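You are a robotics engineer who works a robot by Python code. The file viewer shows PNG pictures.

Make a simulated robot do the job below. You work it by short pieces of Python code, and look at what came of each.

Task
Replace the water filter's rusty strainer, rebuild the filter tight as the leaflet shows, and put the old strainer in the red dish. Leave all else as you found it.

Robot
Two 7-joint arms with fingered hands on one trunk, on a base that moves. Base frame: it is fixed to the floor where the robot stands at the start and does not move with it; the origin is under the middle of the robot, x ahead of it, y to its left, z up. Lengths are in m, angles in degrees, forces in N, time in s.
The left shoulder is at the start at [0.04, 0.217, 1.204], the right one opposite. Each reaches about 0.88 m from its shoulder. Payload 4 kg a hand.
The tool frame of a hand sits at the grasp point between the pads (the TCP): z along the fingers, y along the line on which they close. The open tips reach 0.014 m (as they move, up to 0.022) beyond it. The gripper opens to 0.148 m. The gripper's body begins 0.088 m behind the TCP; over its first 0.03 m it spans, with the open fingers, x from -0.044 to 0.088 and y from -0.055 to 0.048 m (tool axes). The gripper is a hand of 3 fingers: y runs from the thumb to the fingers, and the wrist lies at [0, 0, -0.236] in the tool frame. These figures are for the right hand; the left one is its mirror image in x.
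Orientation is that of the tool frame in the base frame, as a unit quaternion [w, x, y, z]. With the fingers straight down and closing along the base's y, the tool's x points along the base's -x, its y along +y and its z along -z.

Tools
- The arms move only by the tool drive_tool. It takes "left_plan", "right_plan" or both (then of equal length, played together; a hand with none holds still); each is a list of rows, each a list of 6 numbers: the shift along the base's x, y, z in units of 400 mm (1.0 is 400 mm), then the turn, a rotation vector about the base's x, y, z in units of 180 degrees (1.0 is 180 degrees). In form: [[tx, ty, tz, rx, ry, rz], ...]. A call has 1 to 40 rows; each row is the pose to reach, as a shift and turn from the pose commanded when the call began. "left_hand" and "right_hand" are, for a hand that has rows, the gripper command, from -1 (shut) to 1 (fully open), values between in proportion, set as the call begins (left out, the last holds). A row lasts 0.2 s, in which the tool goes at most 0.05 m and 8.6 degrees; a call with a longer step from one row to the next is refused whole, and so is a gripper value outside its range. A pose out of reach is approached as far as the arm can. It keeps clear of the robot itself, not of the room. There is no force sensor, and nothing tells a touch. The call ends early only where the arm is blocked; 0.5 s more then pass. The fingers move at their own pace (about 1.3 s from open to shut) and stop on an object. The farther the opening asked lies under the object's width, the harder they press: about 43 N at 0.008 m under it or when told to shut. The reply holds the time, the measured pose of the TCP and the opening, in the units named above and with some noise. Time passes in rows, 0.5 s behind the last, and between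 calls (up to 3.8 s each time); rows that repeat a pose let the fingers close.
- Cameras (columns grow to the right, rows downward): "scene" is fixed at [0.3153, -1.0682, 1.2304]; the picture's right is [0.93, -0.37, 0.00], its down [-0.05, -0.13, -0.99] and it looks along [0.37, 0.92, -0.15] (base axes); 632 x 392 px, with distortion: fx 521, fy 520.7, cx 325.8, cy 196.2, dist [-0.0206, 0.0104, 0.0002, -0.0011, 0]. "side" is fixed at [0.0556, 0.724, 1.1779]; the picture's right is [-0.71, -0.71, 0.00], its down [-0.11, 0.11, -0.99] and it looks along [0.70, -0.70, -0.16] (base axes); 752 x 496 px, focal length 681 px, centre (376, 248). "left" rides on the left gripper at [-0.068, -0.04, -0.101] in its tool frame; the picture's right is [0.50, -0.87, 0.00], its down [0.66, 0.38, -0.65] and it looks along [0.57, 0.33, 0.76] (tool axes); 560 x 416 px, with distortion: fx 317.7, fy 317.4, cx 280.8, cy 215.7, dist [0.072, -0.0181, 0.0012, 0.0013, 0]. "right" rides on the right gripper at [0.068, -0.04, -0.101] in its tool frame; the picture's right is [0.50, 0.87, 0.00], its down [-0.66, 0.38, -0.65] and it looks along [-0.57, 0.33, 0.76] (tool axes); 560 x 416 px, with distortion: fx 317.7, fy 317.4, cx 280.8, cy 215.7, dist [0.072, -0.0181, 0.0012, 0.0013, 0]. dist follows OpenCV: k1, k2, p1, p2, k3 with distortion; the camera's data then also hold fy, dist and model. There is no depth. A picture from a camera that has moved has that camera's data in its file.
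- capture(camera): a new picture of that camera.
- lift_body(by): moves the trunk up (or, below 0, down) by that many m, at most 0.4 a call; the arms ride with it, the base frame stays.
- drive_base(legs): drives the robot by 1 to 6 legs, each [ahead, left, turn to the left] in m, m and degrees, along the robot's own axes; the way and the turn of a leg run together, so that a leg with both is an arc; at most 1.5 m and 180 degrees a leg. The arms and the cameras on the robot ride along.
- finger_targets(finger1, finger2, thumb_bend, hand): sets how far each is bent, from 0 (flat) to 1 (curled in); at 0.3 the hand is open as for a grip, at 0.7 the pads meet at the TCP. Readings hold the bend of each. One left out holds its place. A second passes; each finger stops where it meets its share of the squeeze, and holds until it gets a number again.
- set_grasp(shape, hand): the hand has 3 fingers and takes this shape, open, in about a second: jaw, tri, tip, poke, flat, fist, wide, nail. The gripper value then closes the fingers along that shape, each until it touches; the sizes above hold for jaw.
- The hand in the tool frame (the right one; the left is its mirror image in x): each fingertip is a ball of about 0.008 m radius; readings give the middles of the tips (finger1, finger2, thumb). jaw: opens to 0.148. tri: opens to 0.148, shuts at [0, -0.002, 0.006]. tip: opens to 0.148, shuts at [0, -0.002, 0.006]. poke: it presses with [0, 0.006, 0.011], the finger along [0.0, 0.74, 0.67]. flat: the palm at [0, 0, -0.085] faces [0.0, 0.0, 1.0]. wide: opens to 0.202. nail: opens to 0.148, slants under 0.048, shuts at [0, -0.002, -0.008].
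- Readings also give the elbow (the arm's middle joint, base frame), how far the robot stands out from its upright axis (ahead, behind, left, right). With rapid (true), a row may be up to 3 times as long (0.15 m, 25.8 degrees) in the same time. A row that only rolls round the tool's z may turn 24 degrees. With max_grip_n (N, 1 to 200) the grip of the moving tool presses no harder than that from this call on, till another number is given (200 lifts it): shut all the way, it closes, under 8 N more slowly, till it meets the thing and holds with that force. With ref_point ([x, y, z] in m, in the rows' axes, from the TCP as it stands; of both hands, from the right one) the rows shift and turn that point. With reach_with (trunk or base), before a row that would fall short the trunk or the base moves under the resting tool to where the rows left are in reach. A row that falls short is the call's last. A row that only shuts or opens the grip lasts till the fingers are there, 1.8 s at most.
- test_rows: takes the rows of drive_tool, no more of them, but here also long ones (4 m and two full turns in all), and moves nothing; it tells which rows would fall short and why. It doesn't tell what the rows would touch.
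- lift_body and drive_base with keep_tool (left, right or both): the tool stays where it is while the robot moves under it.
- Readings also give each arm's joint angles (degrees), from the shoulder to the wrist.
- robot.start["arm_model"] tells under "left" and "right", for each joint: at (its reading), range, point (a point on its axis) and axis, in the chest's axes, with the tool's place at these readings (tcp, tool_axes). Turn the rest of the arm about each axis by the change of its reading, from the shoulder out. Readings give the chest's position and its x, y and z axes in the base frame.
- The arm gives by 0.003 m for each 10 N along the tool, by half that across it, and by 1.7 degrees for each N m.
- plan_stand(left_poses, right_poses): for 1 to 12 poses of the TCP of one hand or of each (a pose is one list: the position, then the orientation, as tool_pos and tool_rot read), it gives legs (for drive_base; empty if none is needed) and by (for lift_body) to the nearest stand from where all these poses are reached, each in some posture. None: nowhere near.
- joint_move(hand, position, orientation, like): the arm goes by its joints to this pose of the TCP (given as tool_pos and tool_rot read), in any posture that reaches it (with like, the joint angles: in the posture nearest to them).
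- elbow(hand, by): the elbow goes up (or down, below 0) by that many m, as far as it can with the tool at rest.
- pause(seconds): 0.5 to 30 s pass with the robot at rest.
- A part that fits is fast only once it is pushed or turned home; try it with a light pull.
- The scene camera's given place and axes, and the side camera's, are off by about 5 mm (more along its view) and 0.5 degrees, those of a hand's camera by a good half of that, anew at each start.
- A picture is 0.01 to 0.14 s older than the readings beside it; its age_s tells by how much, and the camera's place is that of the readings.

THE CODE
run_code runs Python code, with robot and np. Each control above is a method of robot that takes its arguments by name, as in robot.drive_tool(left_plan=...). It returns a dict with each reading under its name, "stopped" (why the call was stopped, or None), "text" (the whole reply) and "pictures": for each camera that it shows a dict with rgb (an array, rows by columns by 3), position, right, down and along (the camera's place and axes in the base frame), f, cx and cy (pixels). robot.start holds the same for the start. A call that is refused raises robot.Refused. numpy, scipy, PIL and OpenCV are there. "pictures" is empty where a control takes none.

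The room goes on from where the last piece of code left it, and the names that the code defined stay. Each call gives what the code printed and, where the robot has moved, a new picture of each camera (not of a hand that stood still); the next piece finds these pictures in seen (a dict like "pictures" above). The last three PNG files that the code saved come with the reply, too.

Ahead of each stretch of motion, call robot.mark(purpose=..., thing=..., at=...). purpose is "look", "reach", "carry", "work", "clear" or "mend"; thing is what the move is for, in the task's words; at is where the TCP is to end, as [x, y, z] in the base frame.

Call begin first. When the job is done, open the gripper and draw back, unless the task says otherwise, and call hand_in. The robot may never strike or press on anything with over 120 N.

Request:
begin()

```text
The code runs in /workdir/runs/start0.
t: 0.0
left_tool_pos: [0.3564, 0.2788, 1.136]
left_tool_rot: [-0.001, 0.0, 1.0, -0.002]
left_finger_gap: 0.148
left_shape: jaw
left_bend: [0.3, 0.3, 0.3]
left_fingertips: [[-0.0714, 0.0408, 0.0063], [0.0716, 0.0401, 0.0057], [0.0006, -0.0822, 0.0057]]
left_joint angles: [109.9, 59.5, -78.5, 124.7, -115.8, 136.1, -71.0]
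left_elbow: [0.2363, 0.5162, 1.2802]
right_tool_pos: [0.442, -0.0963, 1.0526]
right_tool_rot: [0.0, 0.002, 1.0, 0.0]
right_finger_gap: 0.1479
right_shape: jaw
right_bend: [0.3, 0.3, 0.3]
right_fingertips: [[0.0712, 0.0414, 0.0064], [-0.0711, 0.0408, 0.0059], [0.0006, -0.0828, 0.0063]]
right_joint angles: [95.6, 28.6, -81.1, 110.2, -123.9, 122.8, 130.3]
right_elbow: [0.3716, -0.3661, 1.241]
trunk travel left (down, up): [-0.375, 0.131]
robot x, y, heading: [-0.0002, -0.0021, 0.1]
stands out: [0.525, 0.276, 0.586, 0.428]
chest position: [0.0051, 0.0011, 1.203]
chest axes: [[1.0, 0.0, -0.0042], [0.0, 1.0, -0.0009], [0.0042, 0.0009, 1.0]]
at 0 s; pictures: scene, right, left, side
```

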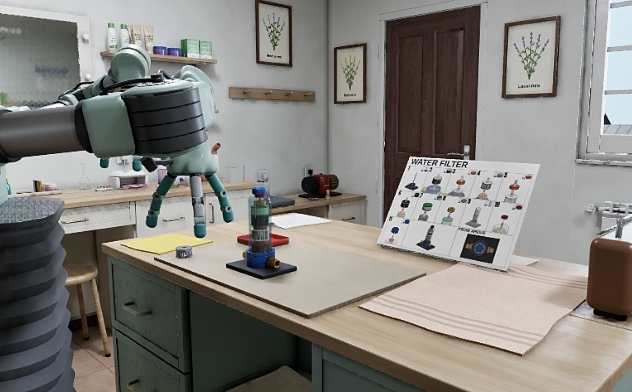

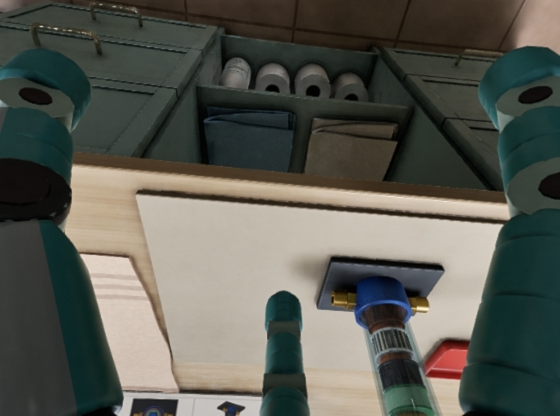

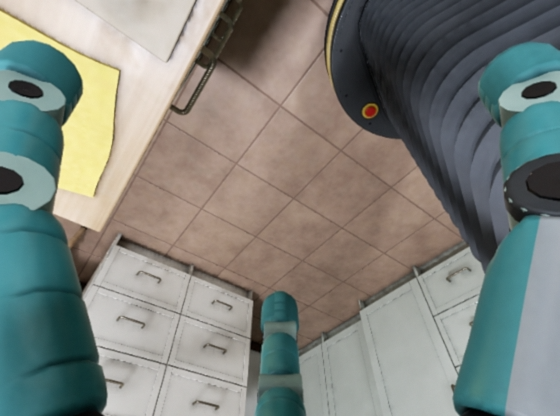

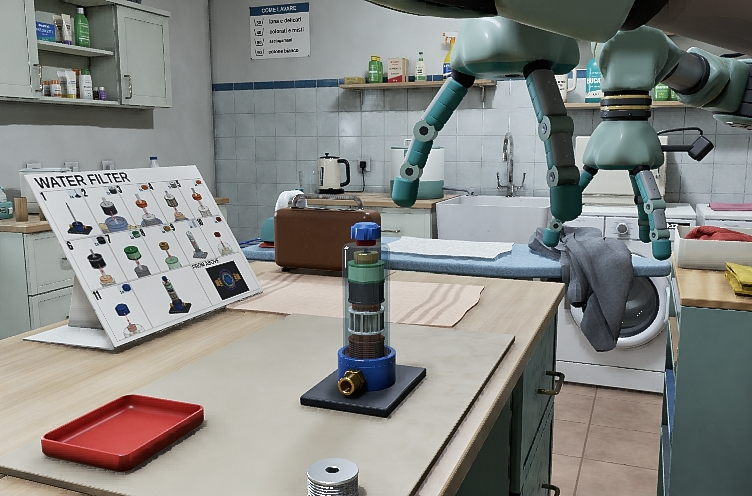

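```python
import cv2, os
from PIL import Image
print(robot.start.keys())
P=robot.start['pictures']
for k,v in P.items():
    print(k,{a:(b if a!='rgb' else b.shape) for a,b in v.items()})
def crop(pic,box,s,name):
    im=pic['rgb'] if isinstance(pic,dict) else pic
    x0,y0,x1,y1=box
    c=cv2.resize(np.ascontiguousarray(im[y0:y1,x0:x1]),None,fx=s,fy=s,interpolation=cv2.INTER_CUBIC)
    Image.fromarray(c).save(name)
crop(P['scene'],(370,145,550,280),6,'a.png')
crop(P['side'],(20,155,270,360),5,'b.png')
crop(P['side'],(290,205,440,495),4,'c.png')
print(robot.start['arm_model'])
```

```text
dict_keys(['stopped', 'text', 't', 'left_tool_pos', 'left_tool_rot', 'left_finger_gap', 'left_shape', 'left_bend', 'left_fingertips', 'left_joint angles', 'left_elbow', 'right_tool_pos', 'right_tool_rot', 'right_finger_gap', 'right_shape', 'right_bend', 'right_fingertips', 'right_joint angles', 'right_elbow', 'trunk travel left (down, up)', 'robot x, y, heading', 'stands out', 'chest position', 'chest axes', 'pictures', 'arm_model'])
scene {'position': array([ 0.3153, -1.0682,  1.2304]), 'right': array([ 0.9283, -0.3718,  0.    ]), 'down': array([-0.054 , -0.1348, -0.9894]), 'along': array([ 0.3678,  0.9185, -0.1453]), 'f': 521.0, 'cx': 325.8, 'cy': 196.2, 'fy': 520.7, 'dist': array([-0.0206,  0.0104,  0.0002, -0.0011,  0.    ]), 'model': 'radial', 'age_s': 0.033, 'rgb': (392, 632, 3)}
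right {'position': array([ 0.3735, -0.1346,  1.1522]), 'right': array([-0.4967,  0.8679,  0.0018]), 'down': array([0.6588, 0.3756, 0.6518]), 'along': array([ 0.565 ,  0.325 , -0.7583]), 'f': 317.7, 'cx': 280.8, 'cy': 215.7, 'fy': 317.4, 'dist': array([ 0.072 , -0.0181,  0.0012,  0.0013,  0.    ]), 'model': 'radial', 'age_s': 0.043, 'rgb': (416, 560, 3)}
left {'position': array([0.4255, 0.2385, 1.237 ]), 'right': array([-0.4991, -0.8666,  0.0027]), 'down': array([-0.6543,  0.3789,  0.6544]), 'along': array([-0.5681,  0.3248, -0.7561]), 'f': 317.7, 'cx': 280.8, 'cy': 215.7, 'fy': 317.4, 'dist': array([ 0.072 , -0.0181,  0.0012,  0.0013,  0.    ]), 'model': 'radial', 'age_s': 0.031, 'rgb': (416, 560, 3)}
side {'position': array([0.0556, 0.724 , 1.1779]), 'right': array([-0.7068, -0.7074,  0.    ]), 'down': array([-0.11  ,  0.1099, -0.9878]), 'along': array([ 0.6988, -0.6982, -0.1555]), 'f': 681.4, 'cx': 376.0, 'cy': 248.0, 'age_s': 0.034, 'rgb': (496, 752, 3)}
{'left': {'at': [109.88, 59.48, -78.54, 124.75, -115.79, 136.08, -70.99], 'range': [[-66.0, 170.0], [-23.0, 147.0], [-147.0, 147.0], [2.0, 144.0], [-164.0, 164.0], [-164.0, 164.0], [-172.0, 172.0]], 'point': [[0.035, 0.1454, 0.0011], [0.035, 0.2155, 0.0012], [0.0872, 0.3099, 0.0204], [0.2309, 0.5151, 0.0795], [0.2838, 0.4478, 0.118], [0.3449, 0.2778, 0.1731], [0.3453, 0.2779, 0.1181]], 'axis': [[0.0, -1.0, -0.0009], [-0.3439, -0.0008, 0.939], [-0.4768, -0.8613, -0.1754], [0.4979, -0.1002, -0.8615], [-0.3235, 0.9002, -0.2916], [0.278, 0.8184, 0.5029], [-0.0073, -0.0008, 1.0]], 'slides': [False, False, False, False, False, False, False], 'tcp': [0.3466, 0.278, -0.0626], 'tool_axes': [[-1.0, -0.0005, -0.0073], [-0.0005, 1.0, 0.0008], [0.0073, 0.0008, -1.0]]}, 'right': {'at': [95.6, 28.56, -81.14, 110.22, -123.94, 122.78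, 130.34], 'range': [[-66.0, 170.0], [-23.0, 147.0], [-147.0, 147.0], [2.0, 144.0], [-164.0, 164.0], [-164.0, 164.0], [-172.0, 172.0]], 'point': [[0.035, -0.1475, 0.0008], [0.035, -0.2176, 0.0008], [0.1307, -0.27, 0.0105], [0.3677, -0.3662, 0.0394], [0.4081, -0.2836, 0.0581], [0.4316, -0.0986, 0.0881], [0.432, -0.0985, 0.0331]], 'axis': [[0.0, -1.0, -0.0009], [0.1018, 0.0009, -0.9948], [0.8737, -0.4782, 0.089], [-0.1738, -0.1361, 0.9753], [0.1244, 0.9794, 0.1588], [-0.5556, 0.6627, -0.5022], [0.0063, 0.0022, -1.0]], 'slides': [False, False, False, False, False, False, False], 'tcp': [0.4331, -0.0981, -0.1476], 'tool_axes': [[-1.0, 0.0027, -0.0063], [0.0027, 1.0, 0.0022], [0.0063, 0.0022, -1.0]]}}
at 0 s; pictures: a.png, b.png, c.png
```

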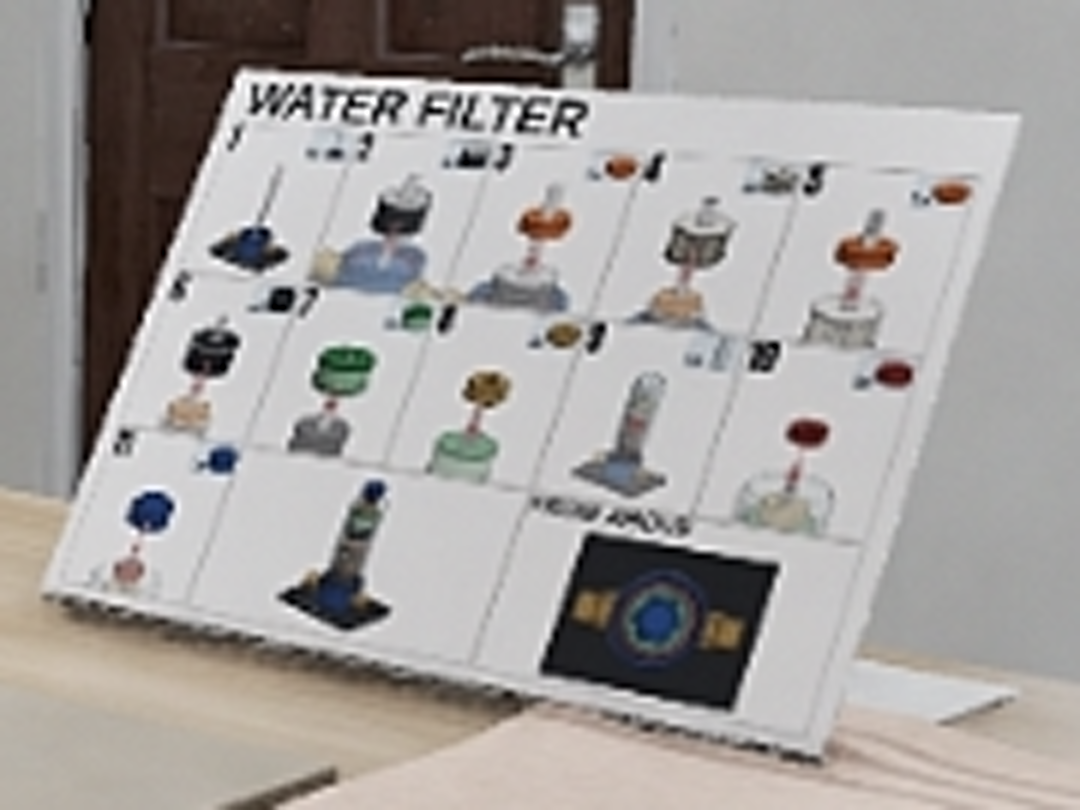

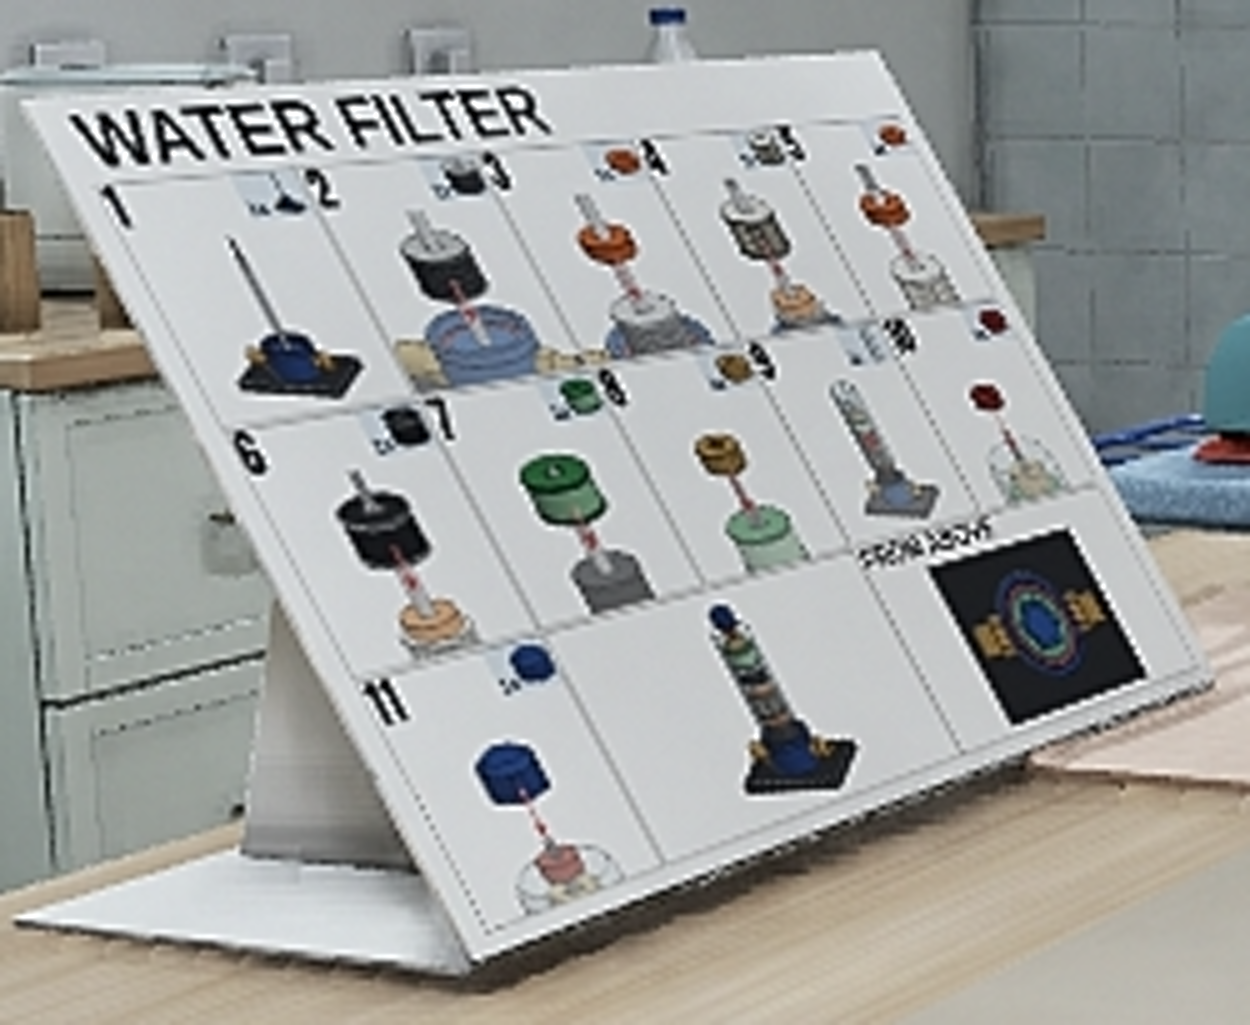

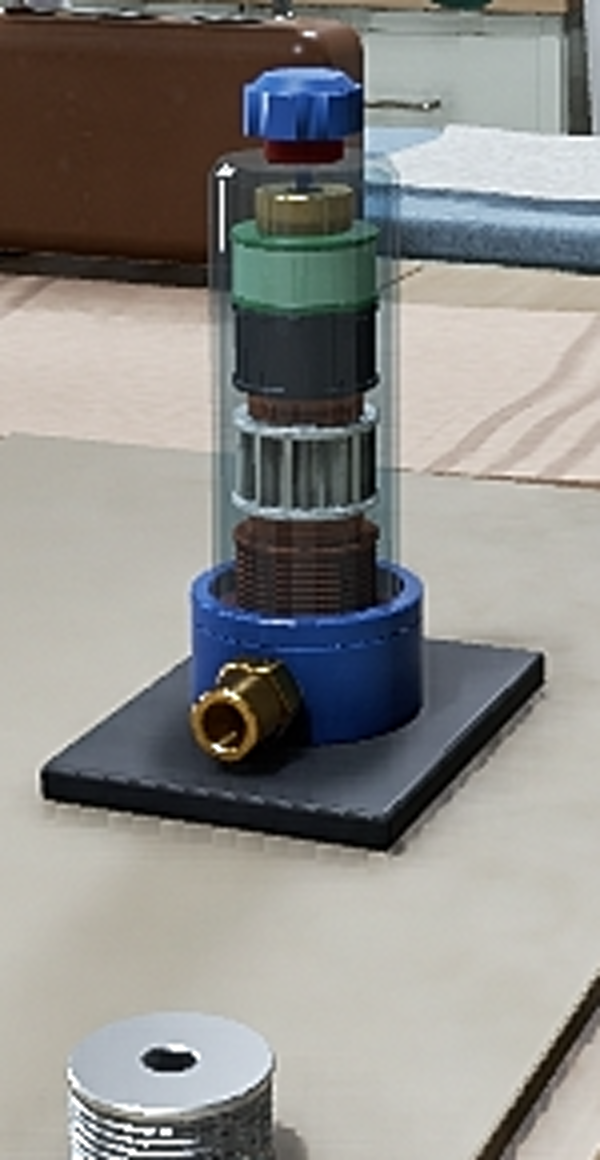

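```python
def cap(cam,n=1):
    ims=[];
    for i in range(n):
        r=robot.capture(camera=cam)
        p=r['pictures'][cam]; ims.append(p['rgb'].astype(np.float32))
    p=dict(p); p['rgb']=np.clip(np.mean(ims,0)+0.5,0,255).astype(np.uint8); p['std']=float(np.std(ims,0).mean())
    return p
S0={c:cap(c,6) for c in ['scene','side','right','left']}
for c in S0: print(c,S0[c]['std'],S0[c]['position'],S0[c]['along'])
def crop(pic,box,s,name,interp=cv2.INTER_LANCZOS4):
    im=pic['rgb'] if isinstance(pic,dict) else pic
    x0,y0,x1,y1=box
    c=cv2.resize(np.ascontiguousarray(im[y0:y1,x0:x1]),None,fx=s,fy=s,interpolation=interp)
    Image.fromarray(c).save(name)
crop(S0['scene'],(160,175,320,295),7,'a.png')
crop(S0['right'],(300,240,480,416),6,'b.png')
crop(S0['side'],(325,215,410,400),7,'c.png')
```

```text
scene 0.6623470187187195 [ 0.3153 -1.0682  1.2304] [ 0.3678  0.9185 -0.1453]
side 0.6615976691246033 [0.0556 0.724  1.1779] [ 0.6988 -0.6982 -0.1555]
right 4.022325038909912 [ 0.3735 -0.1346  1.1522] [ 0.565   0.325  -0.7583]
left 3.427011728286743 [0.4255 0.2385 1.237 ] [-0.5681  0.3248 -0.7561]
at 0 s; pictures: a.png, b.png, c.png
```

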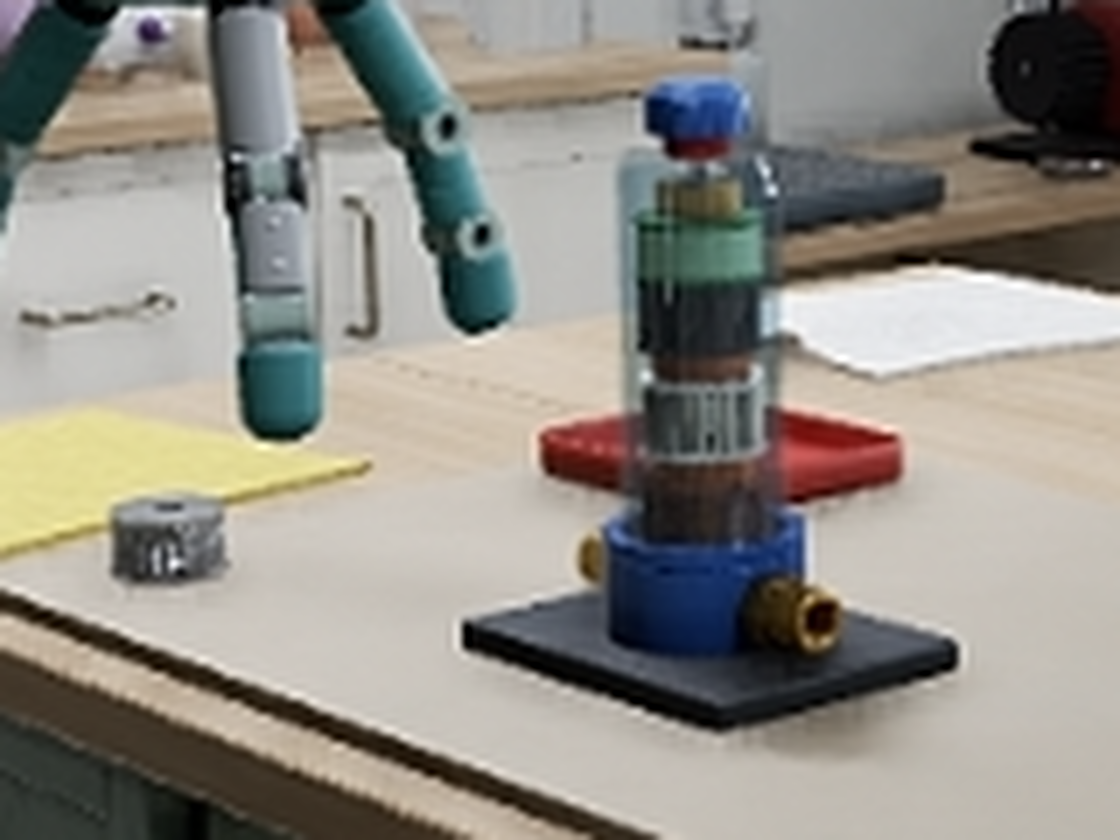

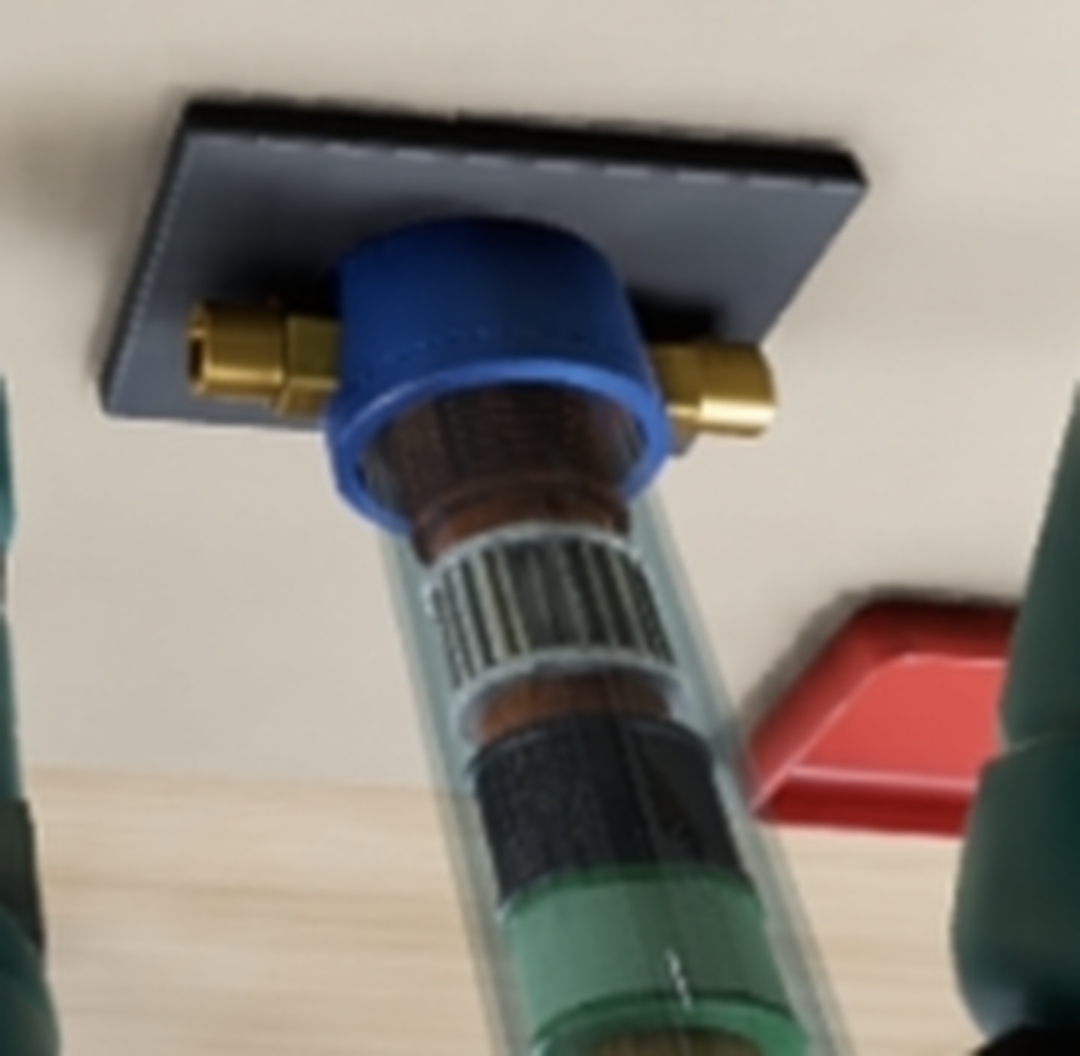

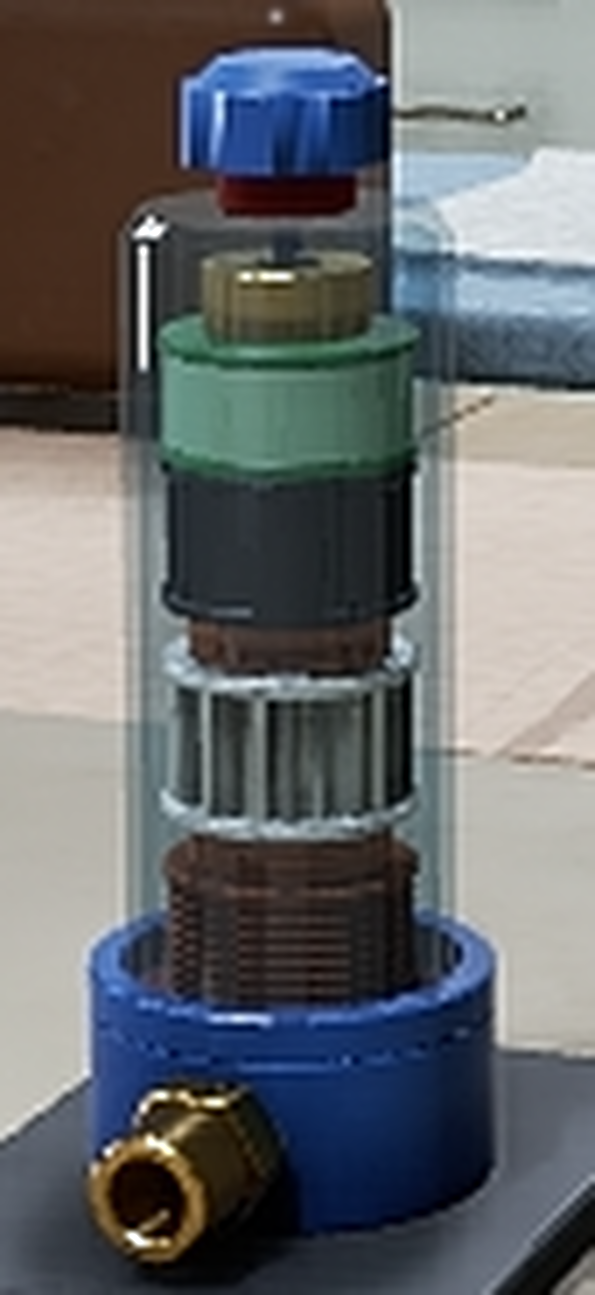

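```python
from scipy.spatial.transform import Rotation as Rot
from scipy.optimize import least_squares
np.set_printoptions(precision=4,suppress=True,linewidth=160)
def KD(p):
    K=np.array([[p['f'],0,p['cx']],[0,p.get('fy',p['f']),p['cy']],[0,0,1.]])
    return K,np.array(p.get('dist',np.zeros(5)),float)
def Rc(p):
    M=np.array([p['right'],p['down'],p['along']],float)
    U,_,Vt=np.linalg.svd(M); return U@Vt
def proj(p,X):
    X=np.atleast_2d(np.array(X,float)); K,D=KD(p)
    Xc=(X-p['position'])@Rc(p).T
    x=Xc[:,0]/Xc[:,2]; y=Xc[:,1]/Xc[:,2]; r2=x*x+y*y
    k1,k2,p1,p2,k3=D
    g=1+k1*r2+k2*r2*r2+k3*r2**3
    xd=x*g+2*p1*x*y+p2*(r2+2*x*x); yd=y*g+p1*(r2+2*y*y)+2*p2*x*y
    return np.c_[K[0,0]*xd+K[0,2],K[1,1]*yd+K[1,2]]
def ray(p,uv):
    K,D=KD(p)
    n=cv2.undistortPointsIter(np.array([[uv]],float),K,D,None,None,(3,50,1e-9))[0,0]
    d=Rc(p).T@np.array([n[0],n[1],1]); return np.array(p['position']),d/np.linalg.norm(d)
def onz(p,uv,z):
    o,d=ray(p,uv); return o+d*(z-o[2])/d[2]
def tri(obs):
    A=np.zeros((3,3));b=np.zeros(3)
    for p,uv in obs:
        o,d=ray(p,uv); M=np.eye(3)-np.outer(d,d); A+=M; b+=M@o
    X=np.linalg.solve(A,b)
    return X,[np.round(proj(p,X)[0]-uv,1) for p,uv in obs]
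def un(box,s,x,y): return (box[0]+(x+0.5)/s-0.5, box[1]+(y+0.5)/s-0.5)
bs=(160,175);br=(300,240);bd=(325,215);bd2=(290,205)
sc,sd,rt=S0['scene'],S0['side'],S0['right']
print('knob top',tri([(sc,un(bs,7,698,86)),(sd,un(bd,7,285,62))]))
print('new strainer top',tri([(sc,un(bs,7,168,506)),(sd,un(bd2,4,170,1058))]))
# plate top corners
print('corner near robot, +y',tri([(sc,un(bs,7,463,622)),(sd,un(bd2,4,388,820)),(rt,un(br,6,866,184))]))
print('corner near robot, -y',tri([(sc,un(bs,7,722,708)),(sd,un(bd2,4,543,653)),(rt,un(br,6,185,133))]))
print('corner far, -y',tri([(sc,un(bs,7,958,646)),(rt,un(br,6,103,412))]))
```

```text
knob top (array([0.6345, 0.1618, 1.0745]), [array([ 0.5, -2.5]), array([1.1, 5. ])])
new strainer top (array([0.4725, 0.3578, 0.8921]), [array([ 1. , -1.5]), array([2.8, 4.9])])
corner near robot, +y (array([0.5541, 0.2082, 0.8788]), [array([-0.3, -2.6]), array([0.7, 4.4]), array([-3.4, -0.9])])
corner near robot, -y (array([0.6143, 0.0736, 0.8786]), [array([-0.2, -3. ]), array([0.5, 4.5]), array([-2.6, -0.7])])
corner far, -y (array([0.7166, 0.1268, 0.8697]), [array([ 0.6, -0.8]), array([ 0.4, -1.6])])
at 0 s; pictures: none, as the robot has not moved
```

```python
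def ortho(p,z,x0=0.2,x1=1.3,y0=-0.6,y1=0.8,res=0.002):
    xs=np.arange(x1,x0,-res); ys=np.arange(y1,y0,-res)
    X,Y=np.meshgrid(xs,ys,indexing='ij')
    pts=np.c_[X.ravel(),Y.ravel(),np.full(X.size,z)]
    uv=proj(p,pts).reshape(X.shape+(2,)).astype(np.float32)
    dep=((pts-p['position'])@p['along']).reshape(X.shape)
    uv[dep<0.02]=-10
    im=cv2.remap(p['rgb'],uv[...,0],uv[...,1],cv2.INTER_LINEAR)
    for x in np.arange(np.ceil(x0*10)/10,x1,0.1):
        r=int((x1-x)/res); im[r:r+1,::3]=(0,0,255); cv2.putText(im,'%.1f'%x,(0,r),0,0.4,(255,0,0))
    for y in np.arange(np.ceil(y0*10)/10,y1,0.1):
        c=int((y1-y)/res); im[::3,c:c+1]=(0,0,255); cv2.putText(im,'%.1f'%y,(c,12),0,0.4,(255,0,0))
    return im
Image.fromarray(np.hstack([ortho(sc,0.865),ortho(sd,0.865)])).save('a.png')
crop(sd,(380,0,752,280),4,'b.png')
crop(sc,(70,40,250,240),6,'c.png')
```

```text
at 0 s; pictures: a.png, b.png, c.png
```

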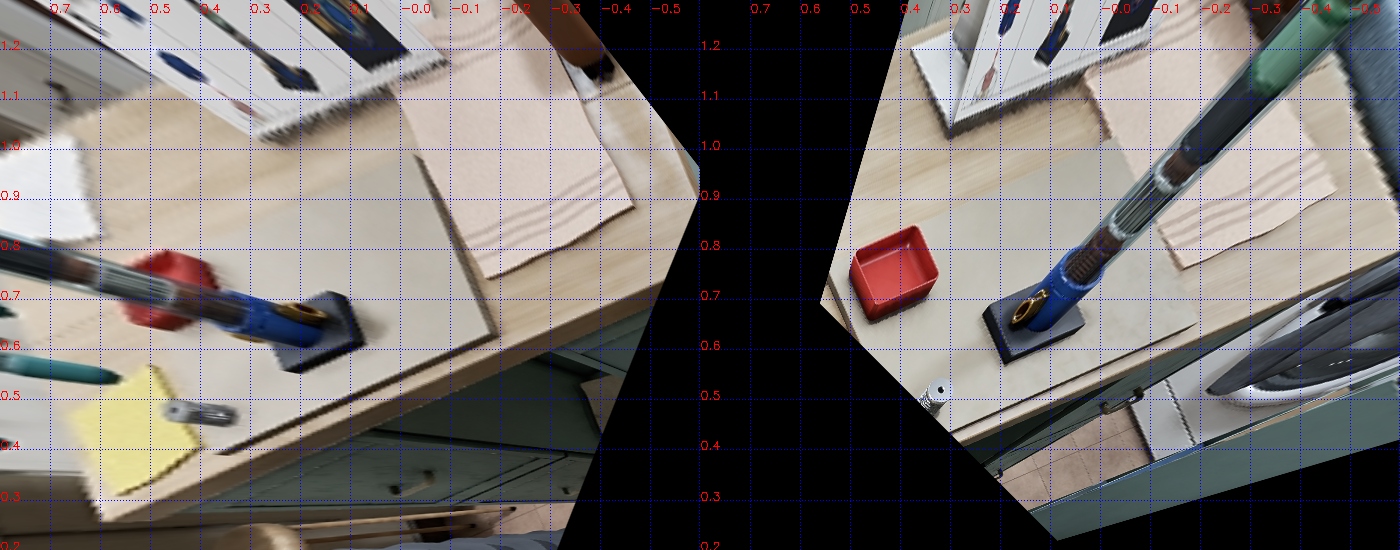

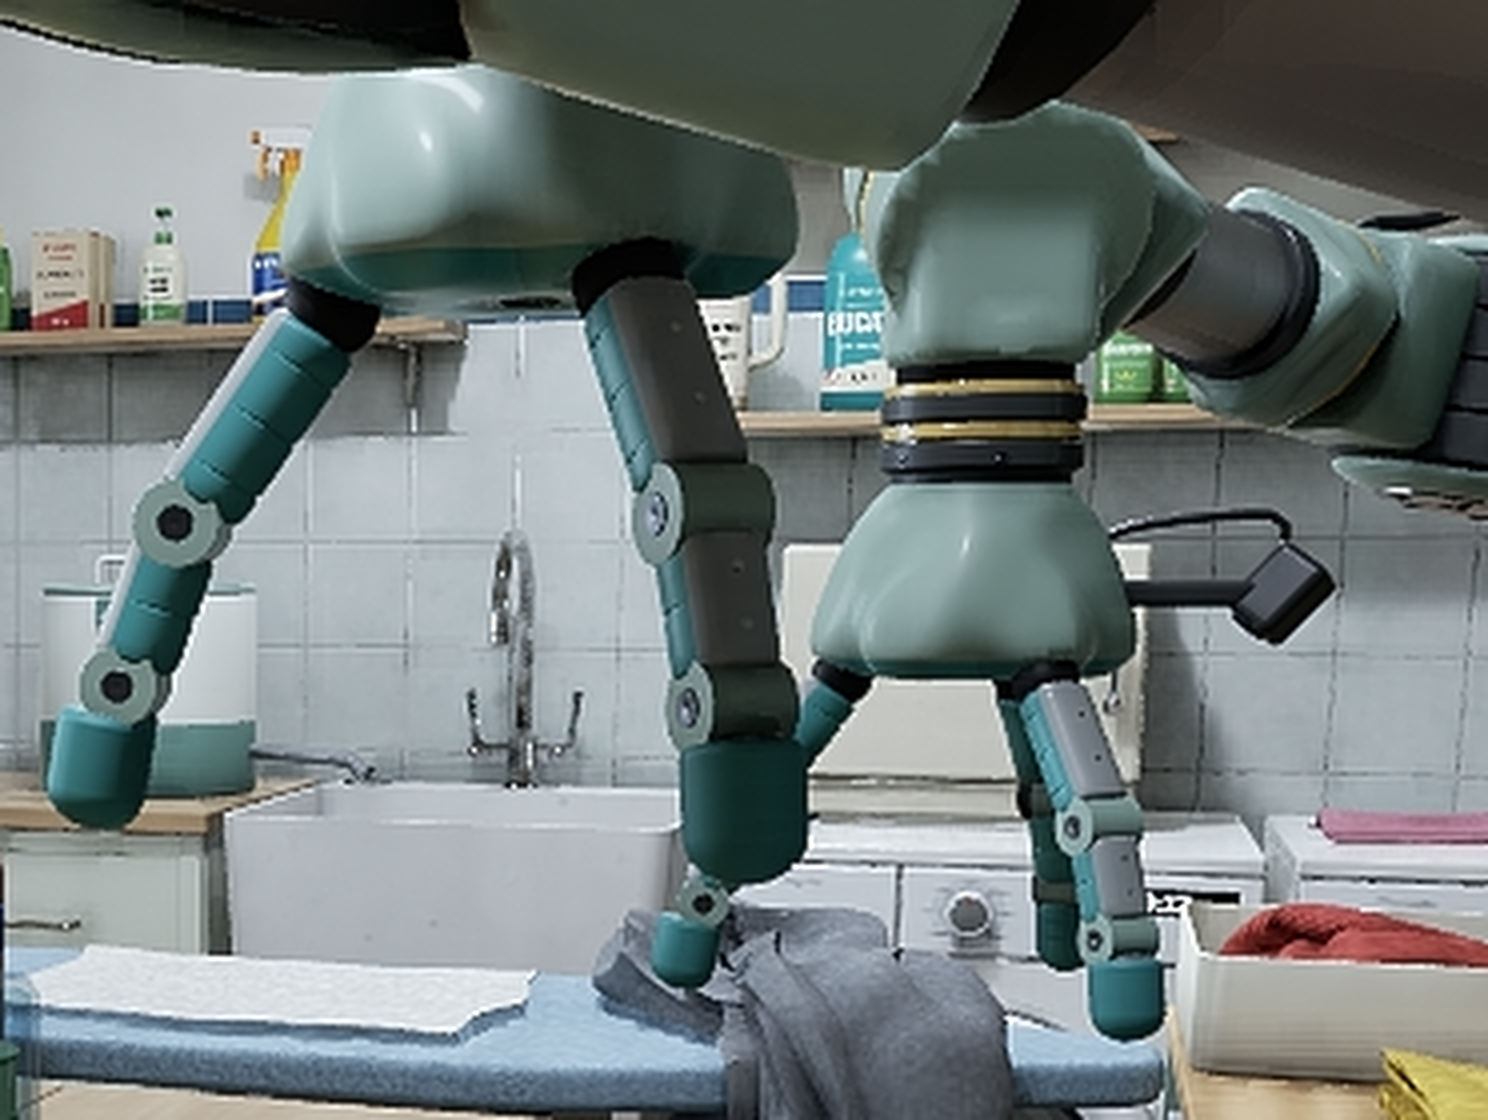

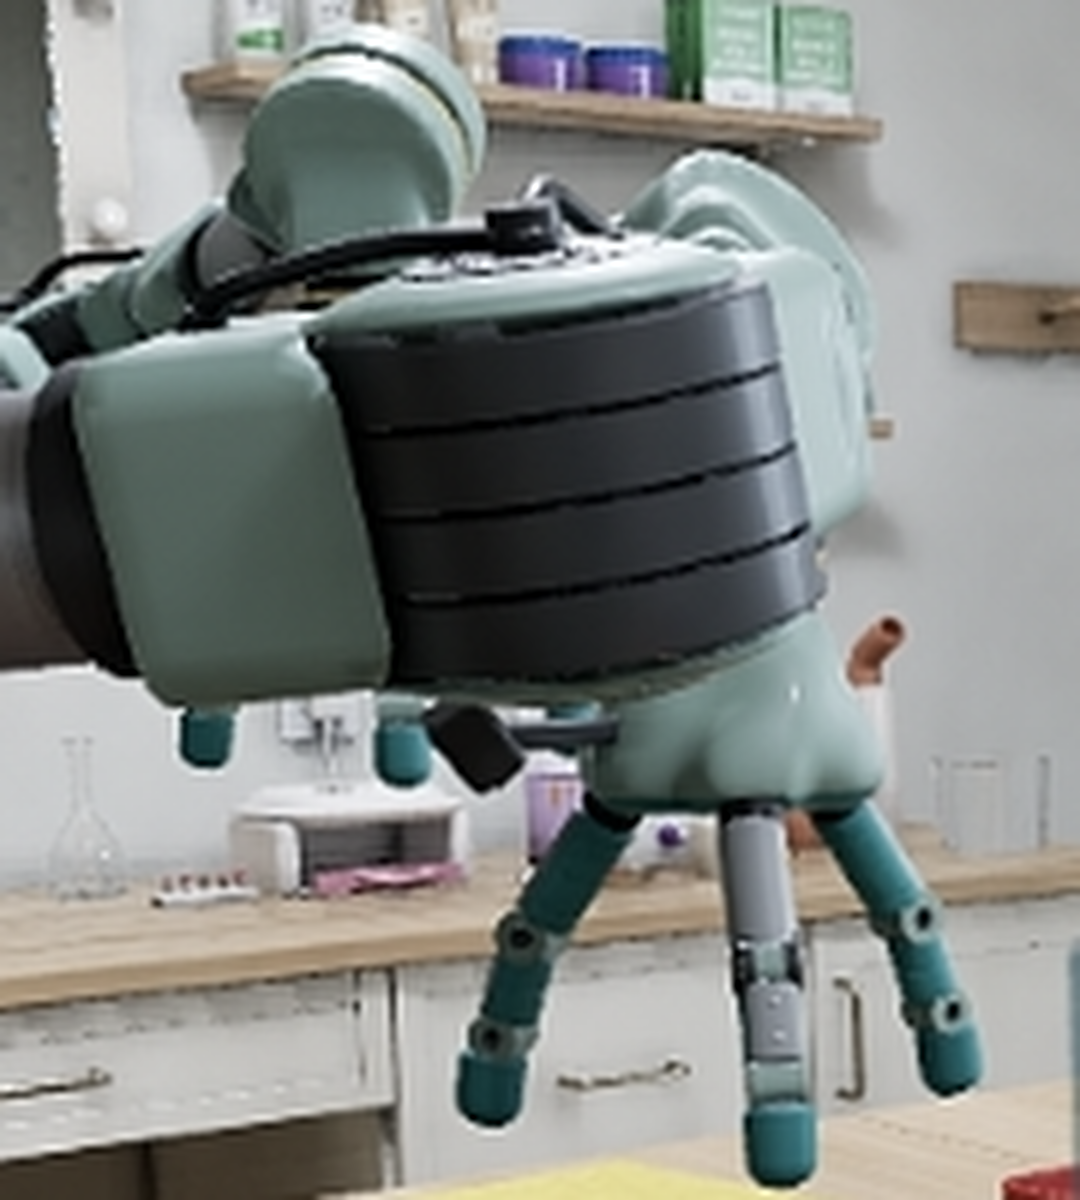

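```python
def q2R(q): return Rot.from_quat([q[1],q[2],q[3],q[0]])
def R2q(R):
    q=R.as_quat(); return [q[3],q[0],q[1],q[2]]
r=robot.capture(camera='side'); print([k for k in r]); print(r['text'])
st=robot.start
def tipw(rd,h,i,dz=0.008):
    t=np.array(rd[h+'_fingertips'][i])+[0,0,dz]
    return np.array(rd[h+'_tool_pos'])+q2R(rd[h+'_tool_rot']).apply(t)
for h in ['left','right']:
    for i in range(3):
        X=tipw(st,h,i); print(h,i,X,'side',(proj(sd,X)[0]-[380,0]+.5)*4,'scene',(proj(sc,X)[0]-[70,40]+.5)*6)
# leaflet rectified
def rect(p,cs,W=1400,H=900):
    M=cv2.getPerspectiveTransform(np.float32([[0,0],[W,0],[W,H],[0,H]]),np.float32(cs))
    return cv2.warpPerspective(p['rgb'],M,(W,H),flags=cv2.INTER_LANCZOS4|cv2.WARP_INVERSE_MAP)
Image.fromarray(rect(sd,[un((20,155),5,*c) for c in [(30,100),(878,50),(1213,680),(478,962)]])).save('a.png')
Image.fromarray(rect(sc,[un((370,145),6,*c) for c in [(240,68),(1020,115),(824,757),(42,592)]])).save('b.png')
```

```text
['stopped', 'text', 'taken', 'pictures']
taken
left 0 [0.4278 0.3195 1.1214] side [100.0394 847.7754] scene [572.8117 740.3074]
left 1 [0.2848 0.3188 1.1223] side [738.0656 904.7004] scene [210.3691 749.1856]
left 2 [0.3558 0.1965 1.1226] side [733.8631 824.9097] scene [405.0122 767.3823]
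right 0 [ 0.371  -0.0546  1.0382] side [1123.4232 1055.5176] scene [ 501.0717 1101.0813]
right 1 [ 0.5133 -0.0558  1.0387] side [687.9207 998.4883] scene [ 953.5925 1068.9039]
right 2 [ 0.4411 -0.1791  1.0383] side [1069.6091  982.8882] scene [ 787.8659 1162.3818]
at 0 s; pictures: a.png, b.png
```

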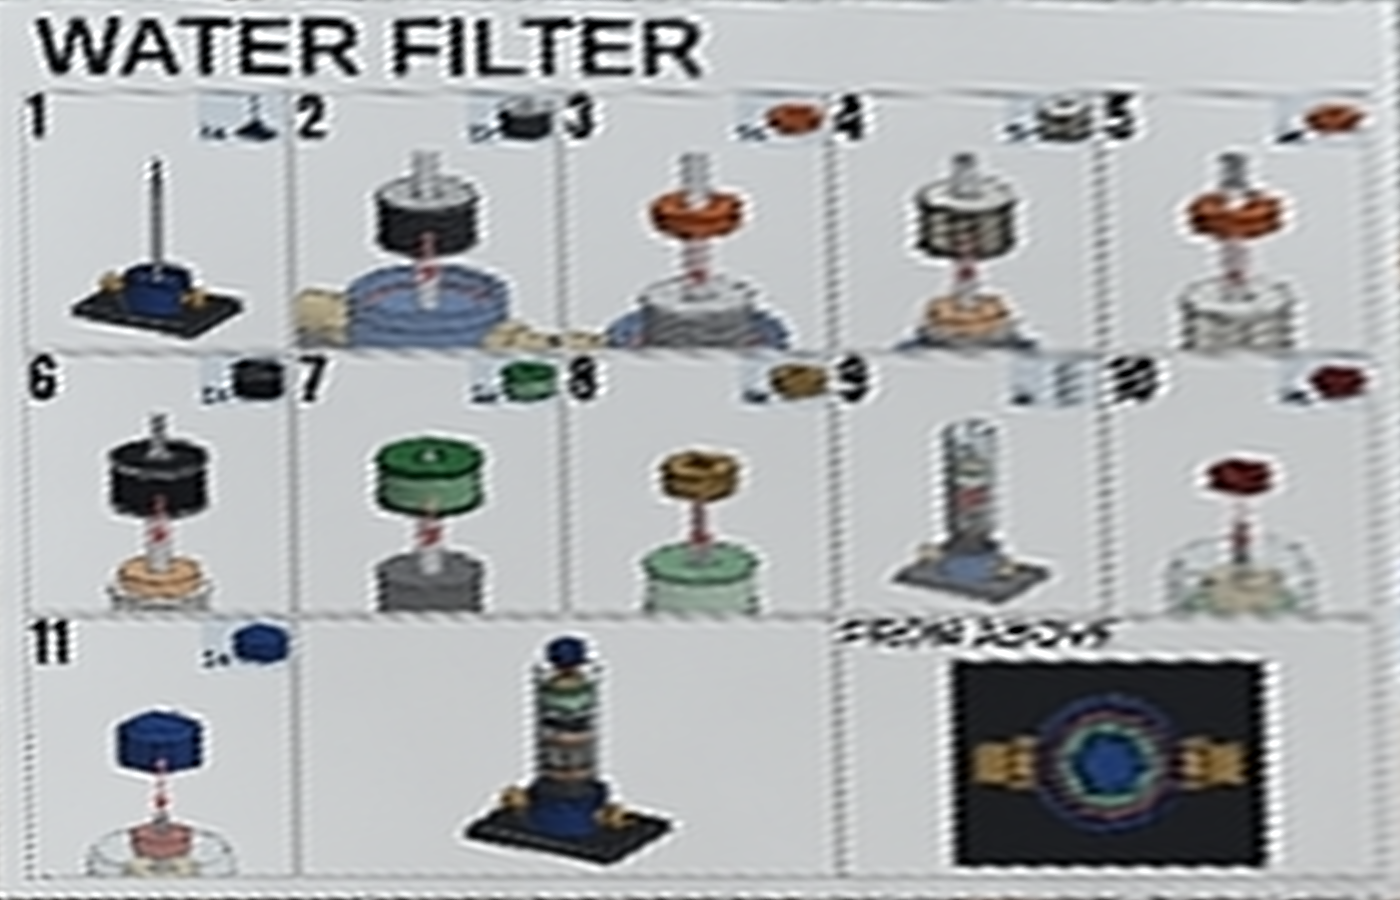

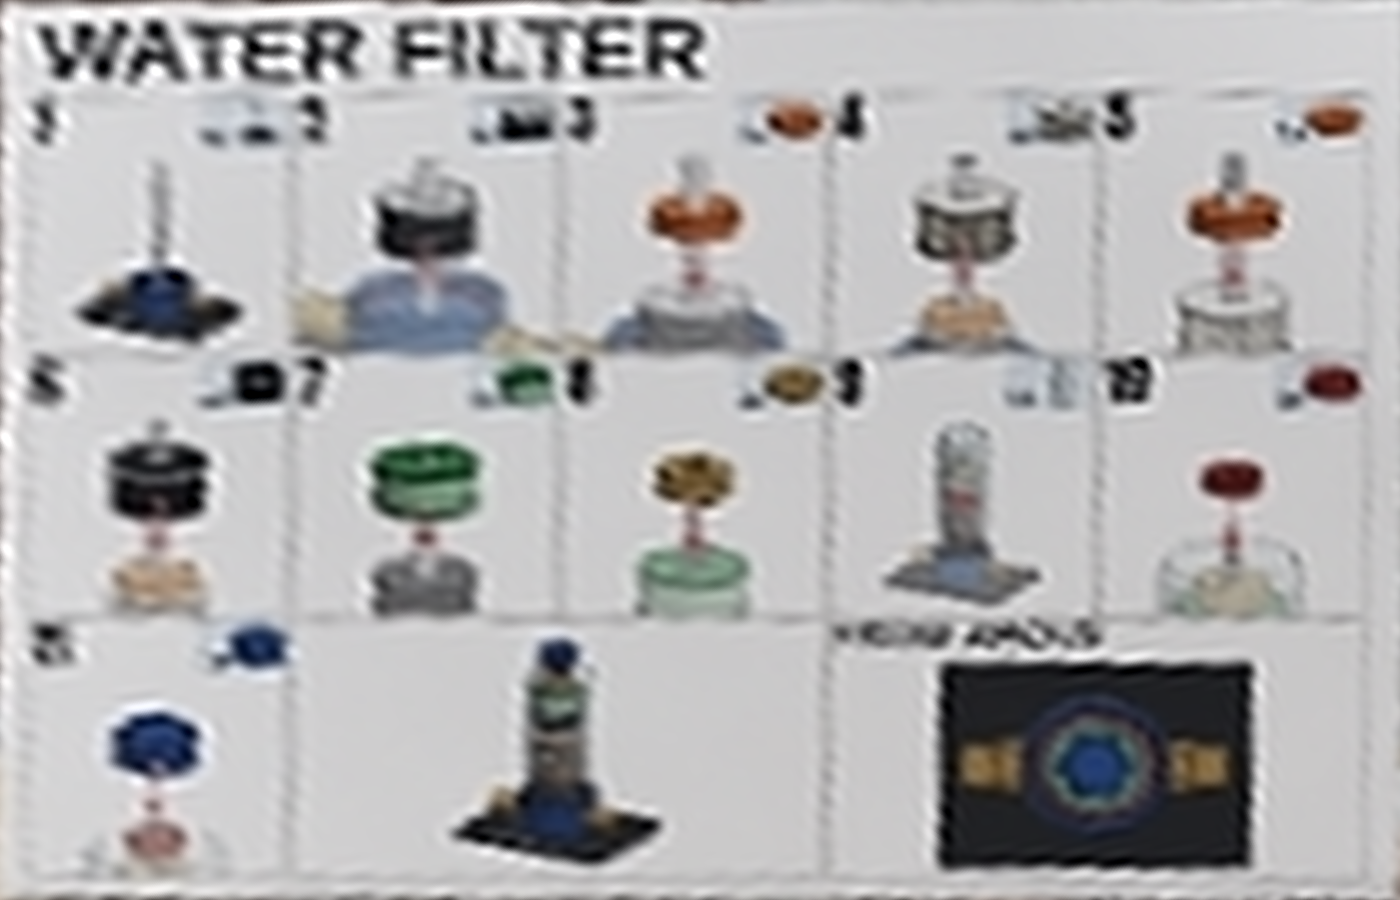

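```python
def adj(p,d):
    q=dict(p); R=Rot.from_rotvec(d[3:]).as_matrix()
    M=Rc(p)@R.T
    q['position']=np.array(p['position'])+d[:3]; q['right'],q['down'],q['along']=M
    return q
known=[('side',tipw(st,'left',0),un((380,0),4,99,829)),('side',tipw(st,'left',1),un((380,0),4,744,881)),
('side',tipw(st,'right',0),un((380,0),4,1127,1040)),('side',tipw(st,'right',1),un((380,0),4,685,987)),('side',tipw(st,'right',2),un((380,0),4,1064,969)),
('scene',tipw(st,'left',1),un((70,40),6,205,768)),('scene',tipw(st,'left',2),un((70,40),6,403,786)),
('scene',tipw(st,'right',0),un((70,40),6,490,1126)),('scene',tipw(st,'right',1),un((70,40),6,950,1096)),('scene',tipw(st,'right',2),un((70,40),6,781,1186))]
tracks={'knob':[('scene',un(bs,7,698,84)),('side',un(bd,7,285,62))],
'new':[('scene',un(bs,7,168,506)),('side',un(bd2,4,170,1058))],
'c1':[('scene',un(bs,7,463,622)),('side',un(bd2,4,388,820)),('right',un(br,6,866,184))],
'c2':[('scene',un(bs,7,722,708)),('side',un(bd2,4,543,653)),('right',un(br,6,185,133))],
'c3':[('scene',un(bs,7,958,646)),('right',un(br,6,103,412))],
'L1':[('scene',un((370,145),6,240,68)),('side',un((20,155),5,30,100))],
'L2':[('scene',un((370,145),6,1020,115)),('side',un((20,155),5,878,50))],
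'L3':[('scene',un((370,145),6,824,757)),('side',un((20,155),5,1213,680))],
'L4':[('scene',un((370,145),6,42,592)),('side',un((20,155),5,478,962))],
'Lc':[('scene',un((370,145),6,657,617)),('side',un((20,155),5,1038,622))]}
names=['scene','side','right']; tn=list(tracks)
X0=np.array([tri([(S0[c],uv) for c,uv in tracks[t]])[0] for t in tn])
def res(x):
    C={n:adj(S0[n],x[6*i:6*i+6]) for i,n in enumerate(names)}; X=x[18:].reshape(-1,3); out=[]
    for c,Xk,uv in known: out+=list((proj(C[c],Xk)[0]-uv)/0.7)
    for t,Xi in zip(tn,X):
        for c,uv in tracks[t]: out+=list((proj(C[c],Xi)[0]-uv)/(0.7 if t[0]=='L' else 0.4))
    out+=list(x[0:3]/0.005)+list(x[3:6]/0.007)+list(x[6:9]/0.005)+list(x[9:12]/0.007)+list(x[12:15]/0.002)+list(x[15:18]/0.004)
    out+=[(X[2,2]-X[3,2])/0.0003,(X[2,2]-X[4,2])/0.0003]
    return np.array(out)
s=least_squares(res,np.r_[np.zeros(18),X0.ravel()]); print(s.cost,s.x[:18].reshape(3,6)); print(dict(zip(tn,s.x[18:].reshape(-1,3)))); print(np.round(s.fun,1))
DC={'scene':s.x[:6],'side':s.x[6:12]}
scA,sdA=adj(sc,DC['scene']),adj(sd,DC['side'])
AX=s.x[18:20].copy()
# height scale at the near edge for radius r, in the side camera
d=(sdA['position'][:2]-AX); d/=np.linalg.norm(d)
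def hnear(p,v,r,ax=None):
    ax=AX if ax is None else ax
    d=(p['position'][:2]-ax); d/=np.linalg.norm(d)
    zs=np.linspace(0.8,1.15,351); vs=proj(p,np.c_[np.tile(ax+d*r,(351,1)),zs])[:,1]
    return np.interp(v,vs[::-1],zs[::-1])
for nm,y,r_ in [('knob shoulder',97,.018),('knob bottom',177,.018),('washer bottom',216,.012),('nut top',270,.015),('nut bottom',343,.015),('green top',355,.022),('green bottom',478,.022),('black bottom',622,.022),('ring bottom',672,.0175),('pleat top',680,.022),('pleat bottom',840,.022),('str top',888,.022),('cup top',1018,.035),('cup bottom',1232,.035)]:
    print(nm,round(hnear(sdA,un(bd,7,0,y)[1],r_),4))
print('px per mm',sdA['f']/((np.r_[AX,1.0]-sdA['position'])@sdA['along'])/1000*7)
```

```text
7.480676456022948 [[ 0.0044  0.005   0.003   0.0035 -0.0011  0.0021]
 [ 0.0032 -0.0005 -0.0039  0.0022 -0.0027 -0.0041]
 [ 0.0016 -0.0017  0.0005 -0.0015 -0.0026 -0.0031]]
{'knob': array([0.6339, 0.1627, 1.0775]), 'new': array([0.4713, 0.3627, 0.8968]), 'c1': array([0.5554, 0.2082, 0.8811]), 'c2': array([0.6152, 0.073 , 0.8812]), 'c3': array([0.7111, 0.1159, 0.8811]), 'L1': array([1.1698, 0.3605, 1.1257]), 'L2': array([ 1.329 , -0.0229,  1.1267]), 'L3': array([ 1.1882, -0.0814,  0.8719]), 'L4': array([1.0274, 0.3018, 0.8716]), 'Lc': array([1.174 , 0.0098, 0.9114])}
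[ 0.2  0.4 -0.1 -0.  -1.3 -0.1  0.2 -0.5  1.2 -0.   0.3  0.2 -0.5  0.4  1.  -0.2 -0.1 -0.9  0.1  0.5  0.  -0.   0.   0.   0.  -0.   0.   0.  -0.3  0.4 -0.2
 -0.3  0.  -0.1  0.1 -0.2  0.1  0.6 -0.1  0.1 -0.3 -0.4 -0.2  0.1 -0.   0.6 -0.  -0.3  0.  -0.2  0.   0.2 -0.   0.1 -0.  -0.1  0.  -0.1  0.   0.   0.  -0.
  0.   0.   0.9  1.   0.6  0.5 -0.2  0.3  0.6 -0.1 -0.8  0.3 -0.4 -0.6  0.8 -0.8  0.3 -0.4 -0.6 -0.8 -0.2  0.2]
knob shoulder 1.0738
knob bottom 1.0604
washer bottom 1.0529
nut top 1.0442
nut bottom 1.0318
green top 1.031
green bottom 1.0101
black bottom 0.9855
ring bottom 0.9757
pleat top 0.9755
pleat bottom 0.9476
str top 0.9392
cup top 0.9206
cup bottom 0.8832
px per mm 5.8135027390368315
at 0 s; pictures: none, as the robot has not moved
```

```python
th=np.radians(22.7); EN=np.array([np.cos(th),np.sin(th)]); EL=np.array([-np.sin(th),np.cos(th)])
def T(n,l): return n*EN+l*EL
def nl(p): return np.array([p[:2]@EN,p[:2]@EL])
RD=Rot.from_quat([0,1,0,0])
def yawR(a): return Rot.from_euler('z',a,degrees=True)*RD
print('axis',nl(AX))
for nm,uv in [('dish l',(42,438)),('dish far',(130,394)),('dish r',(204,406)),('dish near',(120,456))]:
    X=onz(sdA,uv,0.893); print(nm,X,nl(X))
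for nm,uv in [('mat nr',(514,336)),('mat near',(418,495)),('mat far l',(0,470))]:
    X=onz(sdA,uv,0.871); print(nm,X,nl(X))
for nm,uv in [('mat nr',(308,316)),('mat nl',(153,258)),('mat fr',(426,272)),('cloth',(213,241)),('cloth',(161,254))]:
    X=onz(scA,uv,0.871); print(nm,X,nl(X))
print(nl(np.array([0.4713,0.3627])))
poses=[[*AX,1.08,*R2q(yawR(0))],[*AX,1.24,*R2q(yawR(0))],[0.735,0.42,0.90,*R2q(yawR(0))],[*T(0.79,-0.09),1.01,*R2q(yawR(0))],[0.471,0.363,0.90,*R2q(yawR(0))]]
print(robot.plan_stand(left_poses=poses)['text'])
lf=S0['left']
for z in [0.1,0.2,0.3]:
    print(z,[np.round(np.linalg.norm(onz(lf,uv,z)[:2]),3) for uv in [(328,50),(336,90),(355,122),(385,137)]],onz(lf,(328,50),z))
```

```text
axis [ 0.6476 -0.0945]
dish l [0.7235 0.5112 0.893 ] [0.8648 0.1924]
dish far [0.7735 0.3989 0.893 ] [0.8676 0.0695]
dish r [0.6825 0.3593 0.893 ] [0.7683 0.0681]
dish near [0.633  0.4756 0.893 ] [0.7675 0.1945]
mat nr [ 0.635  -0.1627  0.871 ] [ 0.523  -0.3952]
mat near [0.4211 0.3084 0.871 ] [0.5075 0.122 ]
mat far l [0.7306 0.5479 0.871 ] [0.8854 0.2236]
mat nr [ 0.6356 -0.1788  0.871 ] [ 0.5174 -0.4102]
mat nl [0.3914 0.3723 0.871 ] [0.5048 0.1924]
mat fr [ 1.0006 -0.0125  0.871 ] [ 0.9183 -0.3977]
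cloth [0.5759 0.5161 0.871 ] [0.7304 0.2539]
cloth [0.4148 0.4091 0.871 ] [0.5405 0.2173]
[0.5748 0.1527]
legs: [[0.225, -0.075, 0.0], [0.0, 0.0, -15.0]]
by: 0.0
0.1 [np.float64(0.266), np.float64(0.271), np.float64(0.304), np.float64(0.333)] [0.1077 0.243  0.1   ]
0.2 [np.float64(0.278), np.float64(0.268), np.float64(0.278), np.float64(0.286)] [0.1357 0.2426 0.2   ]
0.3 [np.float64(0.292), np.float64(0.271), np.float64(0.259), np.float64(0.245)] [0.1636 0.2422 0.3   ]
at 0 s; pictures: scene, side
```

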